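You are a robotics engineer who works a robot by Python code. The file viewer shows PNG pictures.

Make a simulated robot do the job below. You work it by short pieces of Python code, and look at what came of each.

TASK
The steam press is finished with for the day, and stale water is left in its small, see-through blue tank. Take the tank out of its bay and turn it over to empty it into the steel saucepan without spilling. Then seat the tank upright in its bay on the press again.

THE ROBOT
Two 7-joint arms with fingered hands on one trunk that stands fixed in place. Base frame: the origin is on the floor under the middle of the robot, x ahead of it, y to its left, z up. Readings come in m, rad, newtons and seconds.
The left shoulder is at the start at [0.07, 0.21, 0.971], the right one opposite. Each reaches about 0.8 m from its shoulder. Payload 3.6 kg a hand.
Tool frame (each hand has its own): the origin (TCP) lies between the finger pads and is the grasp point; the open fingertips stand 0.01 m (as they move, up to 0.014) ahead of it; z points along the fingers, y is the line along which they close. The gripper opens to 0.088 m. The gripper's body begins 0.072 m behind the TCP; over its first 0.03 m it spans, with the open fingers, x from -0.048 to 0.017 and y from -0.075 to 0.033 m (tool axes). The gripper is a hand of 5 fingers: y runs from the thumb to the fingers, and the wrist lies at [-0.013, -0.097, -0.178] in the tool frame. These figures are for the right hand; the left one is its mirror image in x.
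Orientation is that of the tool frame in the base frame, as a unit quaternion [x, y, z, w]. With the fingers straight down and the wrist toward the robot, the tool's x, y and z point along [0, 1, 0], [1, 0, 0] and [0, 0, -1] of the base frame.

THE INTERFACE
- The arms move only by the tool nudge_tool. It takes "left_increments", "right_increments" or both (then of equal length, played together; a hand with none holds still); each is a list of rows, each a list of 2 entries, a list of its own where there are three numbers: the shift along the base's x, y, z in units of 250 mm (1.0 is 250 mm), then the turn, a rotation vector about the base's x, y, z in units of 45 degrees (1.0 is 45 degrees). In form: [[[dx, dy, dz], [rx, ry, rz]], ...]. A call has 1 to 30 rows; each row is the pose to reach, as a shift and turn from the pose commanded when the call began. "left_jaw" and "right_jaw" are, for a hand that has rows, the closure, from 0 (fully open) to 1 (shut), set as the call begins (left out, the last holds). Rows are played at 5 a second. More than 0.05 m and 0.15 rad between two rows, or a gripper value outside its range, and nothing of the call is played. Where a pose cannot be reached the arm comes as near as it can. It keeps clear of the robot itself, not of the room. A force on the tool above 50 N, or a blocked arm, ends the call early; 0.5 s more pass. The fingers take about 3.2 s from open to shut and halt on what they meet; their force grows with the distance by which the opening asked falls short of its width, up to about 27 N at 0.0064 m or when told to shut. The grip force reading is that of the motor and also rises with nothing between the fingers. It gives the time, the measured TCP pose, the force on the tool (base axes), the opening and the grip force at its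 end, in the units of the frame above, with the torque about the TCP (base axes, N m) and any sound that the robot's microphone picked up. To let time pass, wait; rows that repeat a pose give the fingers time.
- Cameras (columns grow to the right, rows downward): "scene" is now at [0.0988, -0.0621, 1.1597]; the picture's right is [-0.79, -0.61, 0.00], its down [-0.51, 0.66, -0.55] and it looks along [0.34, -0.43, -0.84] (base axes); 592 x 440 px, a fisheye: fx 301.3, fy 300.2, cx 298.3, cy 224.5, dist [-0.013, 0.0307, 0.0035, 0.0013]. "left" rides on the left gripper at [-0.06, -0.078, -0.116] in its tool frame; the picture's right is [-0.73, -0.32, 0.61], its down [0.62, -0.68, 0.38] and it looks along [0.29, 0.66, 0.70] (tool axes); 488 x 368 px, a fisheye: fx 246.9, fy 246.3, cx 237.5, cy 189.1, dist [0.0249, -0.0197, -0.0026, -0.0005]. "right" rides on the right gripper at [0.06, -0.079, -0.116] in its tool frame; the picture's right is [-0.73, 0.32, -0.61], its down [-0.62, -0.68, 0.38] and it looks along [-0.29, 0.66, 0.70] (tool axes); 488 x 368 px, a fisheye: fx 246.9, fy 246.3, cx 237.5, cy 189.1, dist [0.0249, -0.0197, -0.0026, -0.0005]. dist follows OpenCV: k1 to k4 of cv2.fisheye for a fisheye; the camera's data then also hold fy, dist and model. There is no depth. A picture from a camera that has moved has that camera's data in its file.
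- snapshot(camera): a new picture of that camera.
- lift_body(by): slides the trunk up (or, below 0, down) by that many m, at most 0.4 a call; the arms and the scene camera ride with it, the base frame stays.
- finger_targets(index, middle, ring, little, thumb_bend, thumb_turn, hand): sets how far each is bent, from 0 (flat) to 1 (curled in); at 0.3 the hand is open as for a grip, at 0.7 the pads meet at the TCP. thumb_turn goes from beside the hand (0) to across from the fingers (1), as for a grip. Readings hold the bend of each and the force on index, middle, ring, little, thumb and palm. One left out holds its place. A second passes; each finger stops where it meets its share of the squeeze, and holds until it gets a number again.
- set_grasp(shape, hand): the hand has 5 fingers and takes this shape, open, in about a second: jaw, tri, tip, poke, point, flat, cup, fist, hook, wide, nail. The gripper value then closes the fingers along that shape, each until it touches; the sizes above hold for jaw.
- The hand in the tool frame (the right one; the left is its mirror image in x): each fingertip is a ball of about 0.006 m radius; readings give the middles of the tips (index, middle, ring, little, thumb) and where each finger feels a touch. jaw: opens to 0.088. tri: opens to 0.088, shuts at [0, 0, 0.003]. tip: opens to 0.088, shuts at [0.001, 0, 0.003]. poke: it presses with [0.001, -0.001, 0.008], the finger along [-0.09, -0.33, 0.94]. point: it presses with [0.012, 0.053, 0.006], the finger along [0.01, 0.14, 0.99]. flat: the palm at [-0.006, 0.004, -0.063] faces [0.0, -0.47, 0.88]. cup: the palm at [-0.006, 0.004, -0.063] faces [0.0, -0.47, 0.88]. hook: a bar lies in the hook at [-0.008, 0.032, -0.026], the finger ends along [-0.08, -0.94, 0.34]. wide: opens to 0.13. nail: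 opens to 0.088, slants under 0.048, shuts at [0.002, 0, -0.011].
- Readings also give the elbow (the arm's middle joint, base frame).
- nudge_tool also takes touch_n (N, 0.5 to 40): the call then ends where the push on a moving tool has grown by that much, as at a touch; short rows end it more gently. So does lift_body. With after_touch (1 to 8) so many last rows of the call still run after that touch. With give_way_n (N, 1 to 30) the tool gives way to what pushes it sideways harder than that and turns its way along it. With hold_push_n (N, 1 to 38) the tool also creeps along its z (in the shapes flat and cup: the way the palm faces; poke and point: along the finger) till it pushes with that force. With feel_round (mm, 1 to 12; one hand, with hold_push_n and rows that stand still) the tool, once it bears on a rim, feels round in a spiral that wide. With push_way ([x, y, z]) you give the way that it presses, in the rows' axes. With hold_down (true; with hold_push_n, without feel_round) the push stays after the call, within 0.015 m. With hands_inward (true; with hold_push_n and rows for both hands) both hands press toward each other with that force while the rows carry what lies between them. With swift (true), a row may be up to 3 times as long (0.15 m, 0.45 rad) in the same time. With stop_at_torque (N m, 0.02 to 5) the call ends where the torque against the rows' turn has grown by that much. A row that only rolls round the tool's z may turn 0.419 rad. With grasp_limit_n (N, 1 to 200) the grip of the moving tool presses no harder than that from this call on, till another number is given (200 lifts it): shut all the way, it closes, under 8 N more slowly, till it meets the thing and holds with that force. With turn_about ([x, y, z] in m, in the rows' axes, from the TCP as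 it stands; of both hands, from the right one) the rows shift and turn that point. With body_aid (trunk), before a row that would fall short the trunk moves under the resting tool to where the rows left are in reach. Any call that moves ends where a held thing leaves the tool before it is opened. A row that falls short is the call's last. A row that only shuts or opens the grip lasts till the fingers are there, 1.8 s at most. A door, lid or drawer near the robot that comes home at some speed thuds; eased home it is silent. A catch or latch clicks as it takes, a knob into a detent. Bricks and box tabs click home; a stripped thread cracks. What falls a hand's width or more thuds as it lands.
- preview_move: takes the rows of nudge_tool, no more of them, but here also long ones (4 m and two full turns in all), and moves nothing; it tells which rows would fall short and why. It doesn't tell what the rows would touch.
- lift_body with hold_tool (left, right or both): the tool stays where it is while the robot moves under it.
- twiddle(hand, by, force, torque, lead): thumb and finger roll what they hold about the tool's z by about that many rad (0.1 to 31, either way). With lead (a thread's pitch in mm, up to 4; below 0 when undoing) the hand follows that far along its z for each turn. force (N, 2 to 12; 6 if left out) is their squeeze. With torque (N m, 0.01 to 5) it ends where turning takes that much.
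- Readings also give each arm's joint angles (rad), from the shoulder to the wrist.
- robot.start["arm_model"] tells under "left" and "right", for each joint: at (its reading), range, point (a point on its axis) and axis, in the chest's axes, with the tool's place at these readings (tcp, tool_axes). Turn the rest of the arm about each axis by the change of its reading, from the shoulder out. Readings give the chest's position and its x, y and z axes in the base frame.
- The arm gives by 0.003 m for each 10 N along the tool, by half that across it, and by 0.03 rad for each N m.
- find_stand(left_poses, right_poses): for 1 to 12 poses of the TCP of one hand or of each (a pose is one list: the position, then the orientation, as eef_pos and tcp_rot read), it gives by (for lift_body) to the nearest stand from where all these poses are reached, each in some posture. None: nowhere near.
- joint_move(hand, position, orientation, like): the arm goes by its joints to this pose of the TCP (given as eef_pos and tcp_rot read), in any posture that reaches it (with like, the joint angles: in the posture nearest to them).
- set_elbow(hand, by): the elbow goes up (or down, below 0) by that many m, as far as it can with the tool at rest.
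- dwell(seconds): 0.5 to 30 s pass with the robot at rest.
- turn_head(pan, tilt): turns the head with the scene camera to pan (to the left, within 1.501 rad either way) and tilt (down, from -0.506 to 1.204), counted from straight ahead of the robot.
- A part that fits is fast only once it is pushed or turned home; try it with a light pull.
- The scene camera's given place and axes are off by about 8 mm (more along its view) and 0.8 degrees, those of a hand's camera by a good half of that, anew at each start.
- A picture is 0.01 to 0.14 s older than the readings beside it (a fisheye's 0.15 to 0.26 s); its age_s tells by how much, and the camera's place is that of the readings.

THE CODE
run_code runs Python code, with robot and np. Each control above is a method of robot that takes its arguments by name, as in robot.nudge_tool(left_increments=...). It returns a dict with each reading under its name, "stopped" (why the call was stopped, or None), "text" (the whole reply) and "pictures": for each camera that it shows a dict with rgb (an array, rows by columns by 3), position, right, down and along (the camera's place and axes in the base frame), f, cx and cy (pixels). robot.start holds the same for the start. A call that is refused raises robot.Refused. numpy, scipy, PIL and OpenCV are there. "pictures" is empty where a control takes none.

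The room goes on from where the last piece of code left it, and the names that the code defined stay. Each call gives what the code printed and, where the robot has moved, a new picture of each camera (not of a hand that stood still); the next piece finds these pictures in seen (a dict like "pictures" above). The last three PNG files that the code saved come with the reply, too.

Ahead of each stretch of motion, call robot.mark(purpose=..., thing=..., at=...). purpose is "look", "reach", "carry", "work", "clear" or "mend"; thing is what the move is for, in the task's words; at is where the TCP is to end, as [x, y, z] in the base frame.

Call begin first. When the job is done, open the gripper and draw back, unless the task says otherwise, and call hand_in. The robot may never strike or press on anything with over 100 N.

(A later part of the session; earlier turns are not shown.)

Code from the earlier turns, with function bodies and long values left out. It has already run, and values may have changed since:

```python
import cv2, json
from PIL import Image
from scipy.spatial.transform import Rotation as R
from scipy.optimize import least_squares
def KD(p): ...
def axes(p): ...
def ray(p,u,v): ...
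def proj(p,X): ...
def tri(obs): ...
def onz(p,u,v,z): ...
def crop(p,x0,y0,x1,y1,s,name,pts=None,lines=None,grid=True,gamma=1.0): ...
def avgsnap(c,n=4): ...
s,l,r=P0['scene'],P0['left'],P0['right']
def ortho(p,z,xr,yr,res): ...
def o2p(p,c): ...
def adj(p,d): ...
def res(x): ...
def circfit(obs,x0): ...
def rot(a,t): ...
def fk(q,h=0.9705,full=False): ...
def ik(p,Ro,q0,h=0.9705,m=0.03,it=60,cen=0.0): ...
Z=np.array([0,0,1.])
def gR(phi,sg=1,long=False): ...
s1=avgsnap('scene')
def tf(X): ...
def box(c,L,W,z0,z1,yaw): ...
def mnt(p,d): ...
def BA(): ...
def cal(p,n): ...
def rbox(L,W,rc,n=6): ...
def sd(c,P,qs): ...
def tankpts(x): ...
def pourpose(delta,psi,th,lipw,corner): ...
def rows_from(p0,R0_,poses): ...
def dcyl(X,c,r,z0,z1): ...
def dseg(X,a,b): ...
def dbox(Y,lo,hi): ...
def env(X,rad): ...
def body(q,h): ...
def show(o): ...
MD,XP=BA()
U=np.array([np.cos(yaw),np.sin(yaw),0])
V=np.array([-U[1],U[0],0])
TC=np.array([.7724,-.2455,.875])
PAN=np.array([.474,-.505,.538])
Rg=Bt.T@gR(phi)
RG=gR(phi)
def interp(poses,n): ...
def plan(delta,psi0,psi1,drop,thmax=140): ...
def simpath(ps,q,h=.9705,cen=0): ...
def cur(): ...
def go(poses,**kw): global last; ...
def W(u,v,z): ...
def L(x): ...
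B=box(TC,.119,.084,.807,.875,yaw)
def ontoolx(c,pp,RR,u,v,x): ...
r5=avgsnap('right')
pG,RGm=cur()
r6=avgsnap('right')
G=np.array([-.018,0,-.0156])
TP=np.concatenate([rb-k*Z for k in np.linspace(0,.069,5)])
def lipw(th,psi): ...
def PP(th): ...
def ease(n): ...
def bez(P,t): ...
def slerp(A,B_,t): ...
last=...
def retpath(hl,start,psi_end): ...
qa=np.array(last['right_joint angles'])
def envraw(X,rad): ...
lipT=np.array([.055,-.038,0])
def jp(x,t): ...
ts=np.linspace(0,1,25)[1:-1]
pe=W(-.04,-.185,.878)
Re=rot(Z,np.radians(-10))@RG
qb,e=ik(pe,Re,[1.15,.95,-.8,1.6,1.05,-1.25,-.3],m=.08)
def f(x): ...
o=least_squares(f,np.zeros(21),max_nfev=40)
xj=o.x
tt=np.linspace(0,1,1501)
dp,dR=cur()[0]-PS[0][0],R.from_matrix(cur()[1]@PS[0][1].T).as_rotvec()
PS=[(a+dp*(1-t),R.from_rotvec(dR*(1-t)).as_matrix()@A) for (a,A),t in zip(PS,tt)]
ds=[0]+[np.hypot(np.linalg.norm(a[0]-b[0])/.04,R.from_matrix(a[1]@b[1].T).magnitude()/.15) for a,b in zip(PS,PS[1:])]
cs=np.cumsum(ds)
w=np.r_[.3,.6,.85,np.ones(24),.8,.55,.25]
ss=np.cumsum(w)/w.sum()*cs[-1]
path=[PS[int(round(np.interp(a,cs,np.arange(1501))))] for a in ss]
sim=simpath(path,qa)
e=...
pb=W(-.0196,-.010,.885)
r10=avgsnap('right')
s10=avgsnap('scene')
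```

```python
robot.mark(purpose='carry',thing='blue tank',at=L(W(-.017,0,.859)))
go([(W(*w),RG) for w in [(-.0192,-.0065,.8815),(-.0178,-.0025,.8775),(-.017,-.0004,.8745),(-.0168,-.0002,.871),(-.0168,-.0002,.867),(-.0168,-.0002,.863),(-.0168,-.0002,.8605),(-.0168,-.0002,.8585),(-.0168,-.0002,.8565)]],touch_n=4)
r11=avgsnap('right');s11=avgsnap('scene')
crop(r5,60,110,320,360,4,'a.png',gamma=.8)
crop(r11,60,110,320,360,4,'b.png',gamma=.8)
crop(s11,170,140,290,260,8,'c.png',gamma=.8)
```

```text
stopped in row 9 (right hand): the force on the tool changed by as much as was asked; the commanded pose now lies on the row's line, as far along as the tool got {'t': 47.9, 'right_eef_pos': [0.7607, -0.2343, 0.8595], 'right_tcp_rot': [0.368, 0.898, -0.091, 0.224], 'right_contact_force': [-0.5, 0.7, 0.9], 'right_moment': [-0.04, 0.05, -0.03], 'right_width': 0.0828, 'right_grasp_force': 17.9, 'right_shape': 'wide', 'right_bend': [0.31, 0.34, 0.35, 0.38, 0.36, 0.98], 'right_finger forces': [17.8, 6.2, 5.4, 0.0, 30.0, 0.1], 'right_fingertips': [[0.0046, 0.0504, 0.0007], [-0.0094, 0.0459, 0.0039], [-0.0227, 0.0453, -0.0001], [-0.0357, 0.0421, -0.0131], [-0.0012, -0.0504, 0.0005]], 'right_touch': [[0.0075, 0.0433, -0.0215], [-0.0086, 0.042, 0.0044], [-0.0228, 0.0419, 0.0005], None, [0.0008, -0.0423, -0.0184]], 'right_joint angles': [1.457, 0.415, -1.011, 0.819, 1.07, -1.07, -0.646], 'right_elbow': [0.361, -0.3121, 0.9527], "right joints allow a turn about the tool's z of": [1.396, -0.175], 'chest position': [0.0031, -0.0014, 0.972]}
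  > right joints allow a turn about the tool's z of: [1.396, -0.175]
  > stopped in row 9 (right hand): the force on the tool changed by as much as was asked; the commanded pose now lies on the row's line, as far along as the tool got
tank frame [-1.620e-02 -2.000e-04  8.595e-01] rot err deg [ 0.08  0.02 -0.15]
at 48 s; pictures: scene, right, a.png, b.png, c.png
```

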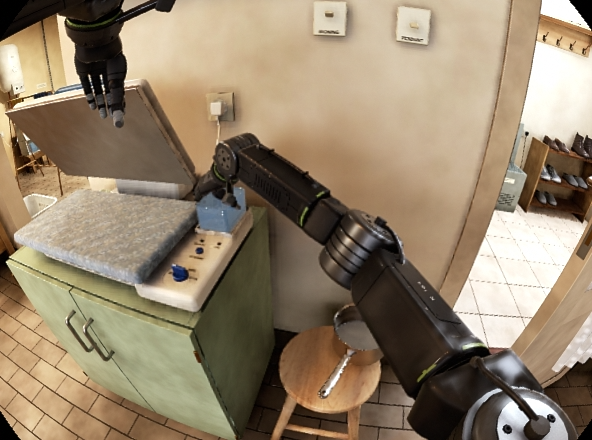

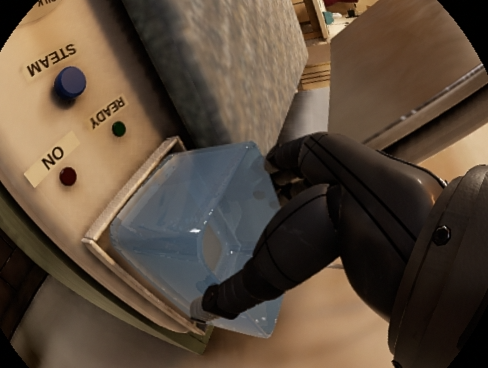

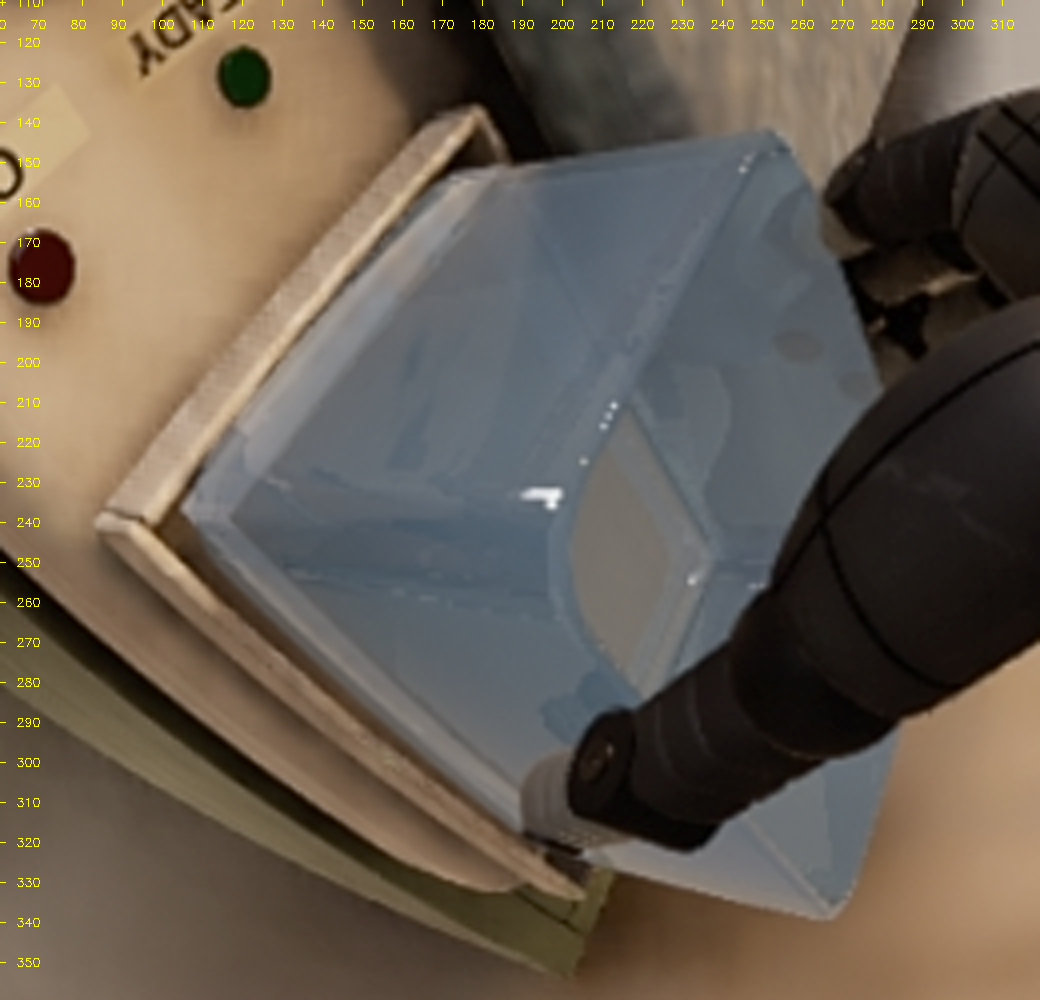

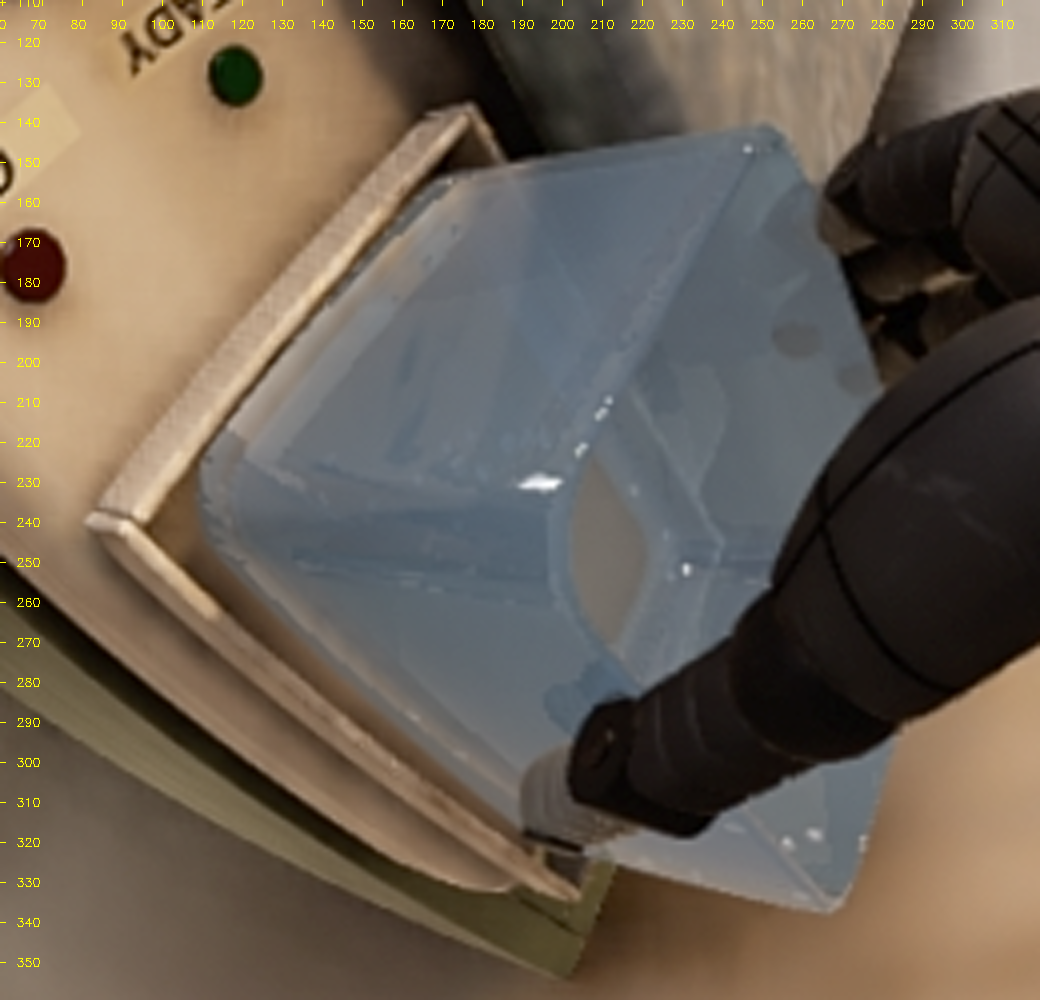

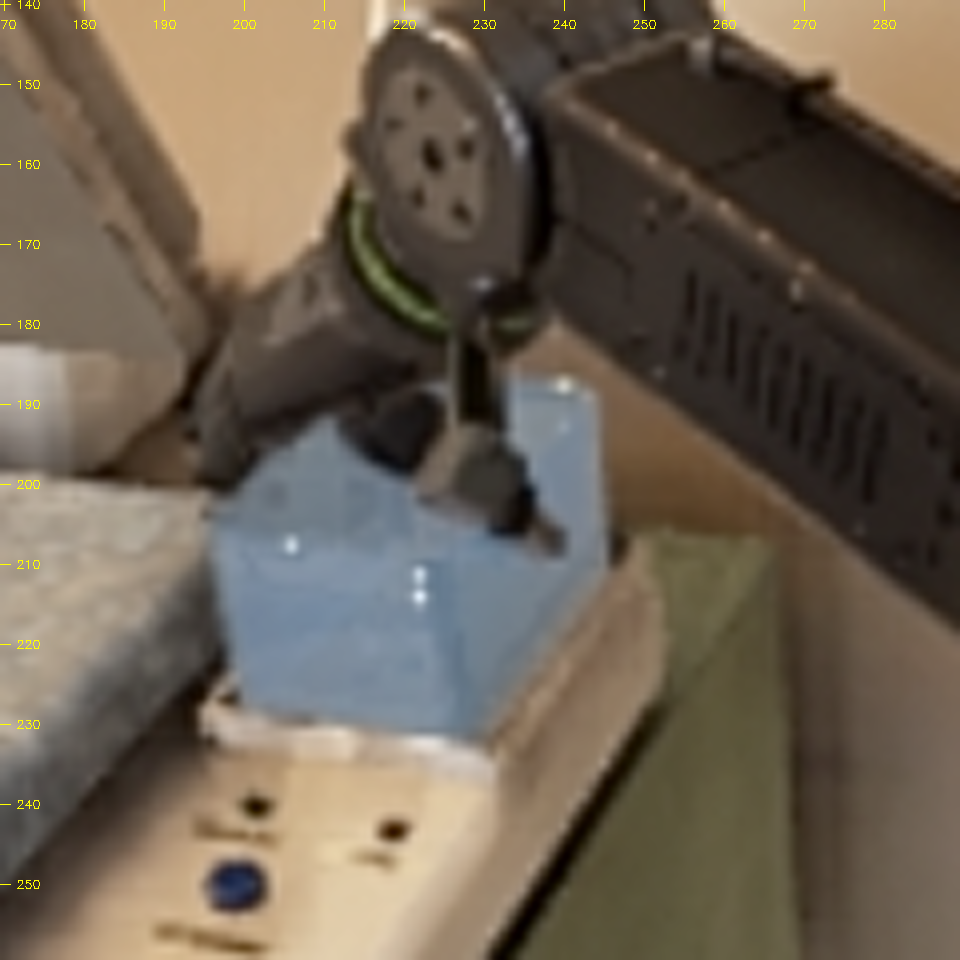

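```python
robot.mark(purpose='clear',thing='blue tank',at=L(W(-.10,-.125,.975)))
pc=cur()
go([pc],right_jaw=.195)
if max(last['right_finger forces'])<2 and last['right_width']>.1:
    go([(W(*w),RG) for w in [(-.018,-.002,.863),(-.020,-.004,.868),(-.022,-.006,.874),(-.025,-.007,.880),(-.028,-.009,.887),(-.033,-.019,.898),(-.042,-.040,.916),(-.060,-.068,.939),(-.079,-.096,.958),(-.094,-.116,.970),(-.10,-.125,.975)]])
r12=avgsnap('right');s12=avgsnap('scene');l12=avgsnap('left')
crop(cal(r12,'right'),90,120,290,290,6,'a.png',gamma=.8,lines=B)
Image.fromarray(np.hstack([cv2.resize(p['rgb'][85:270,315:415],None,fx=6,fy=6,interpolation=cv2.INTER_CUBIC) for p in (l,l12)])).save('b.png')
Image.fromarray(np.hstack([cv2.resize(p['rgb'][170:440,160:430],None,fx=3,fy=3,interpolation=cv2.INTER_CUBIC) for p in (s1,s12)])).save('c.png')
```

```text
None {'t': 50.2, 'right_eef_pos': [0.7607, -0.2345, 0.8593], 'right_tcp_rot': [0.368, 0.897, -0.091, 0.225], 'right_contact_force': [0.2, 0.2, -0.5], 'right_mean force': [-0.23, -0.24, 0.4], 'right_moment': [-0.01, -0.02, -0.02], 'right_width': 0.1043, 'right_grasp_force': 0.0, 'right_shape': 'wide', 'right_bend': [0.25, 0.25, 0.23, 0.21, 0.0, 1.0], 'right_finger forces': [0.1, 0.0, 0.0, 0.0, 0.0, 0.0], 'right_fingertips': [[0.0053, 0.058, -0.0032], [-0.0089, 0.0588, -0.001], [-0.0233, 0.0592, -0.0039], [-0.0352, 0.0549, -0.02], [0.0002, -0.0595, -0.0035]], 'right_joint angles': [1.456, 0.419, -1.011, 0.824, 1.07, -1.068, -0.644], 'right_elbow': [0.3605, -0.3112, 0.9531], "right joints allow a turn about the tool's z of": [1.396, -0.175], 'chest position': [0.0033, -0.0015, 0.972]}
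  > right joints allow a turn about the tool's z of: [1.396, -0.175]
tank frame [-1.610e-02 -3.000e-04  8.593e-01] rot err deg [ 0.05 -0.13 -0.03]
None {'t': 52.9, 'right_eef_pos': [0.6135, -0.2642, 0.9754], 'right_tcp_rot': [0.364, 0.899, -0.089, 0.226], 'right_contact_force': [0.1, 0.3, 0.2], 'right_moment': [0.01, 0.0, 0.0], 'right_width': 0.1043, 'right_grasp_force': 0.0, 'right_shape': 'wide', 'right_bend': [0.25, 0.25, 0.23, 0.21, 0.0, 1.0], 'right_finger forces': [0.0, 0.1, 0.0, 0.0, 0.1, 0.1], 'right_fingertips': [[0.0053, 0.058, -0.0032], [-0.0089, 0.0588, -0.001], [-0.0233, 0.0592, -0.0039], [-0.0352, 0.0549, -0.02], [0.0002, -0.0595, -0.0035]], 'right_joint angles': [1.777, 0.922, -1.319, 1.602, 1.363, -1.264, -0.262], 'right_elbow': [0.2694, -0.4392, 1.023], "right joints allow a turn about the tool's z of": [1.745, -0.873], 'chest position': [0.0032, -0.0019, 0.9716]}
  > right joints allow a turn about the tool's z of: [1.745, -0.873]
tank frame [-0.1004 -0.1245  0.9754] rot err deg [ 0.26 -0.12  0.38]
at 53 s; pictures: scene, right, a.png, b.png, c.png
```

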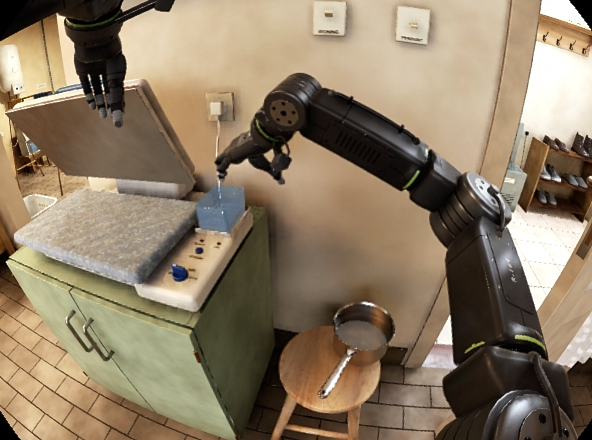

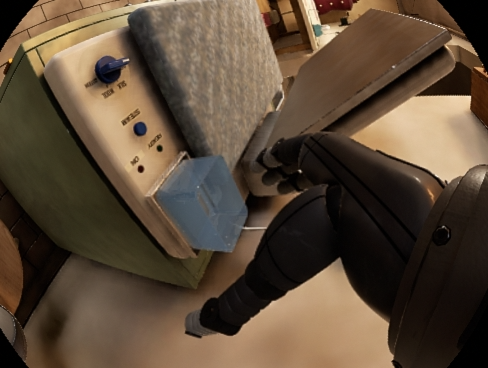

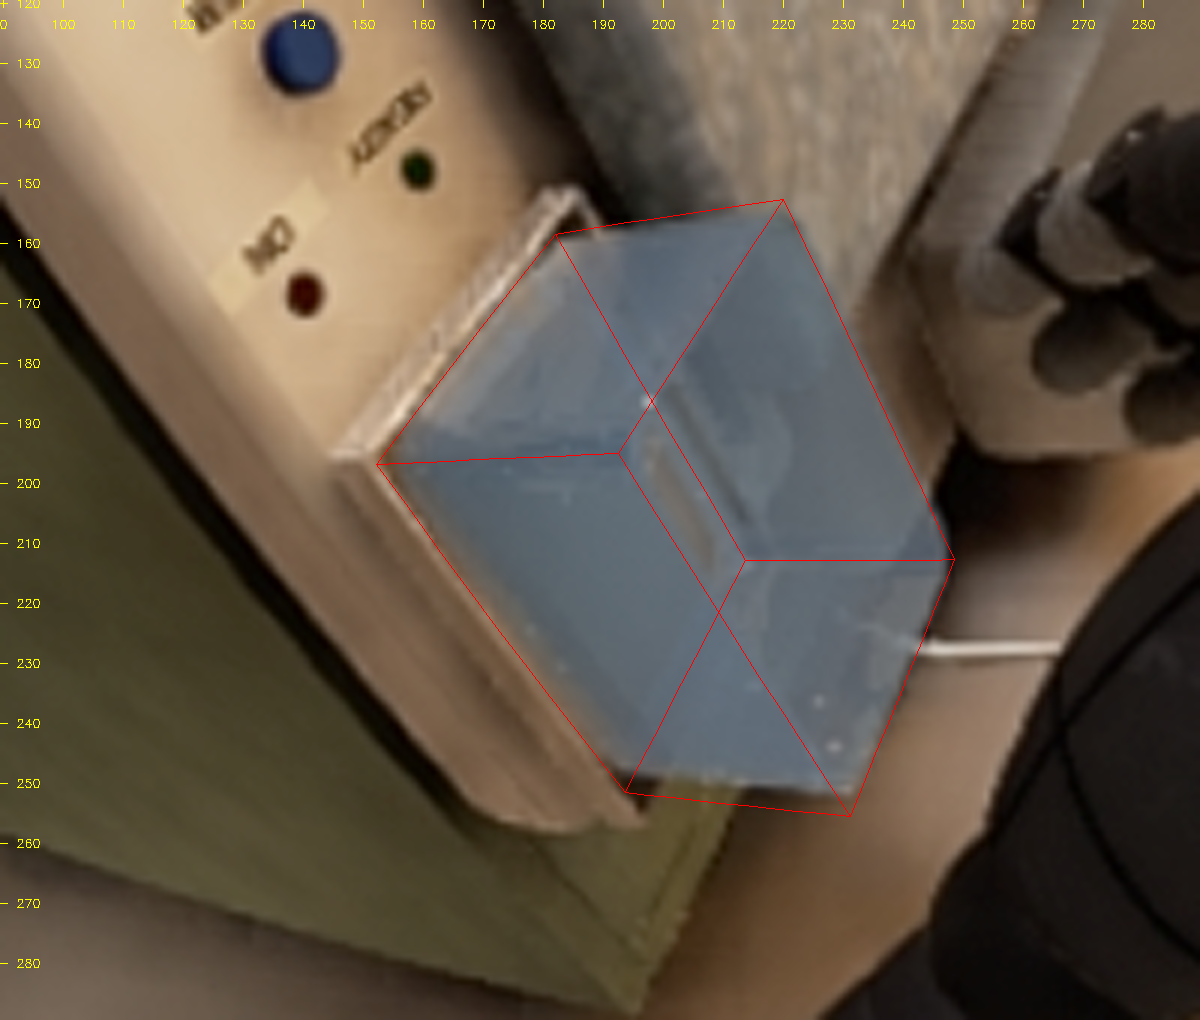

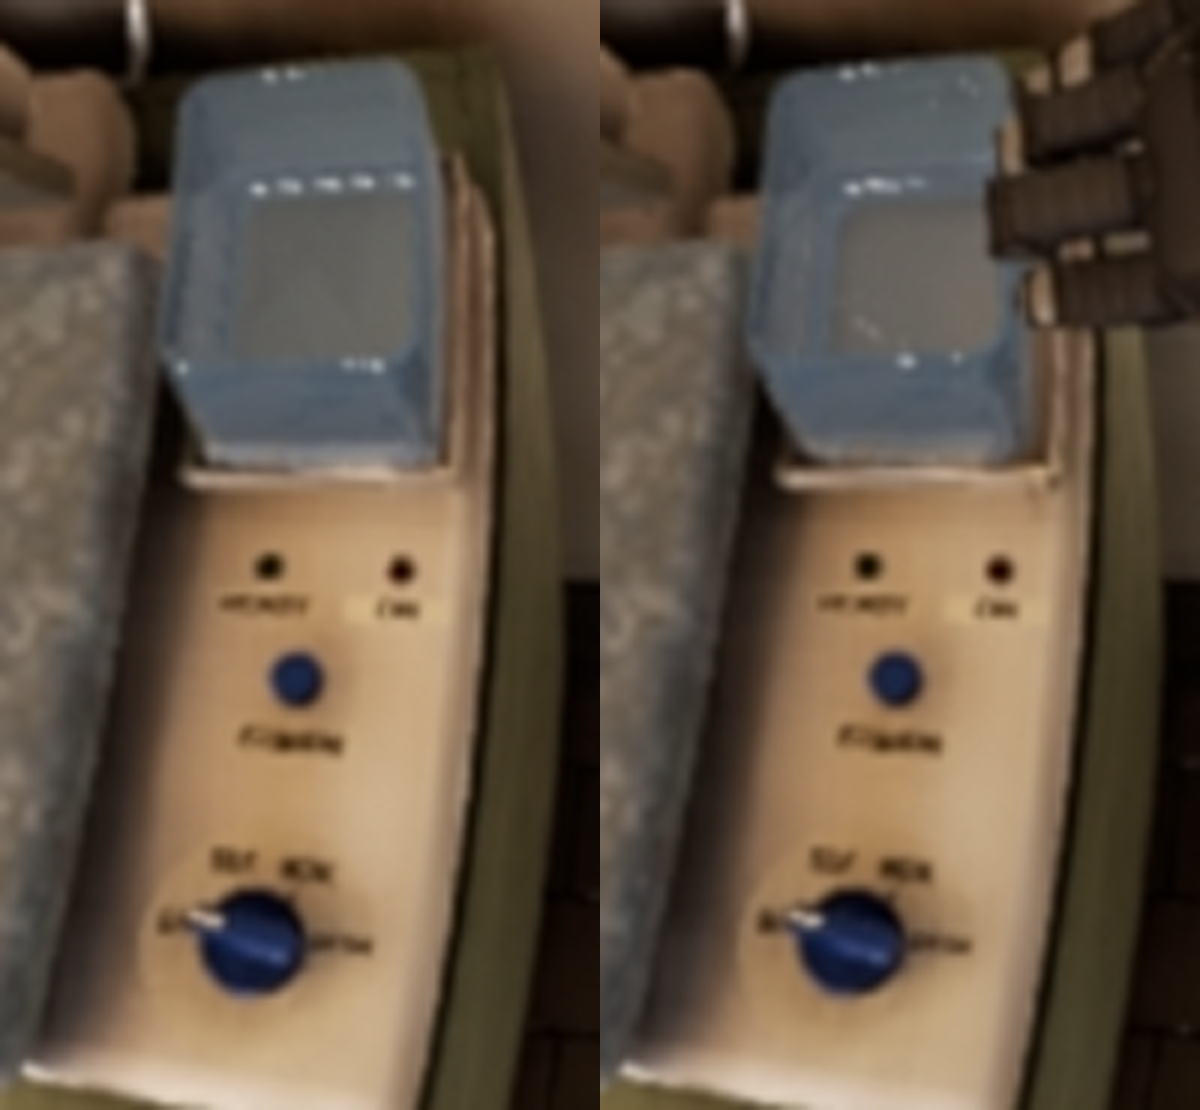

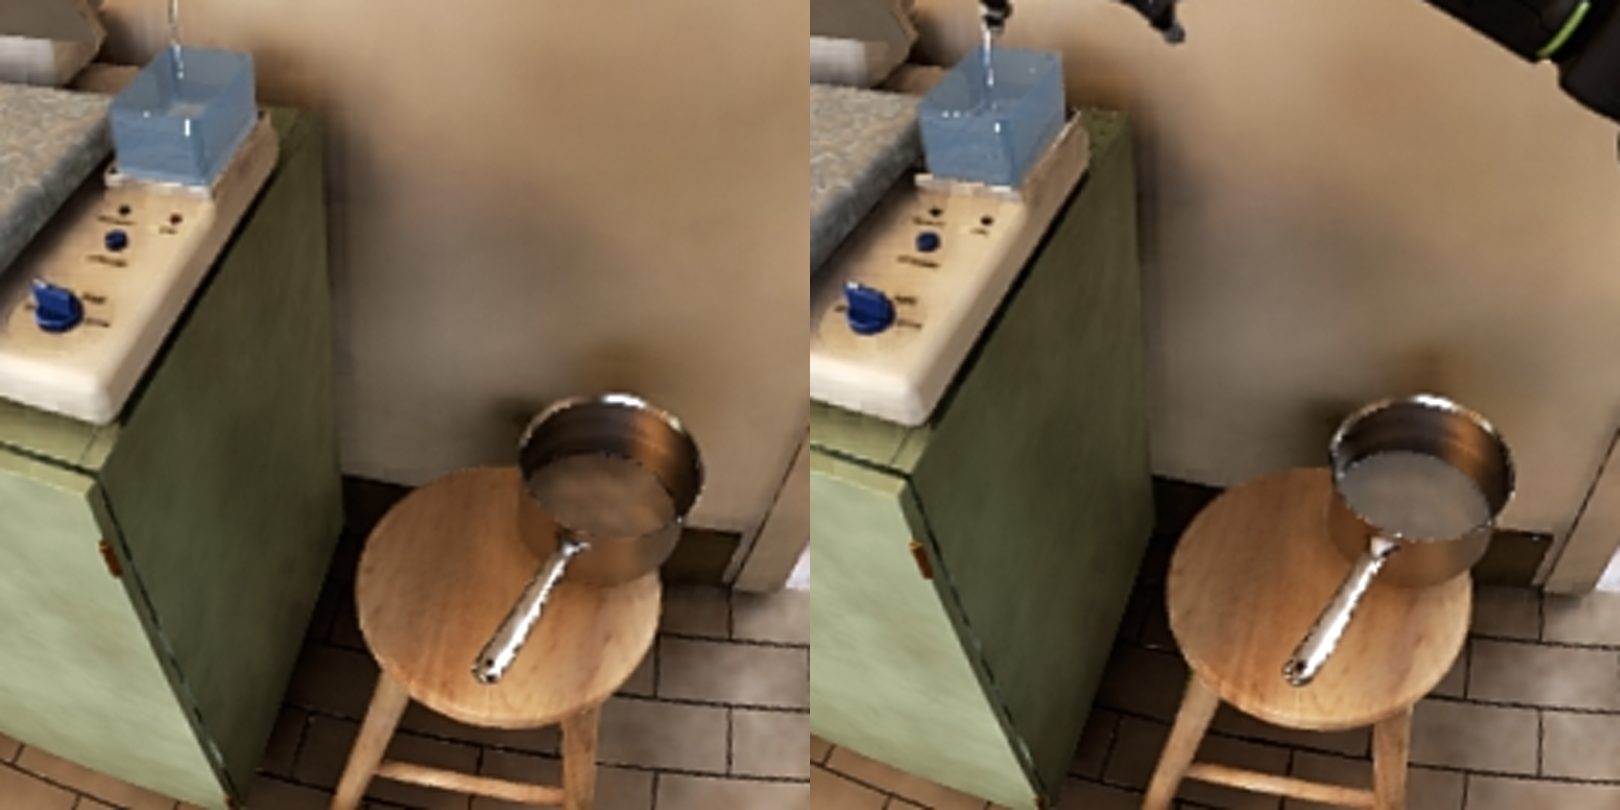

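Request:
hand_in()

```text
Handed in.
```

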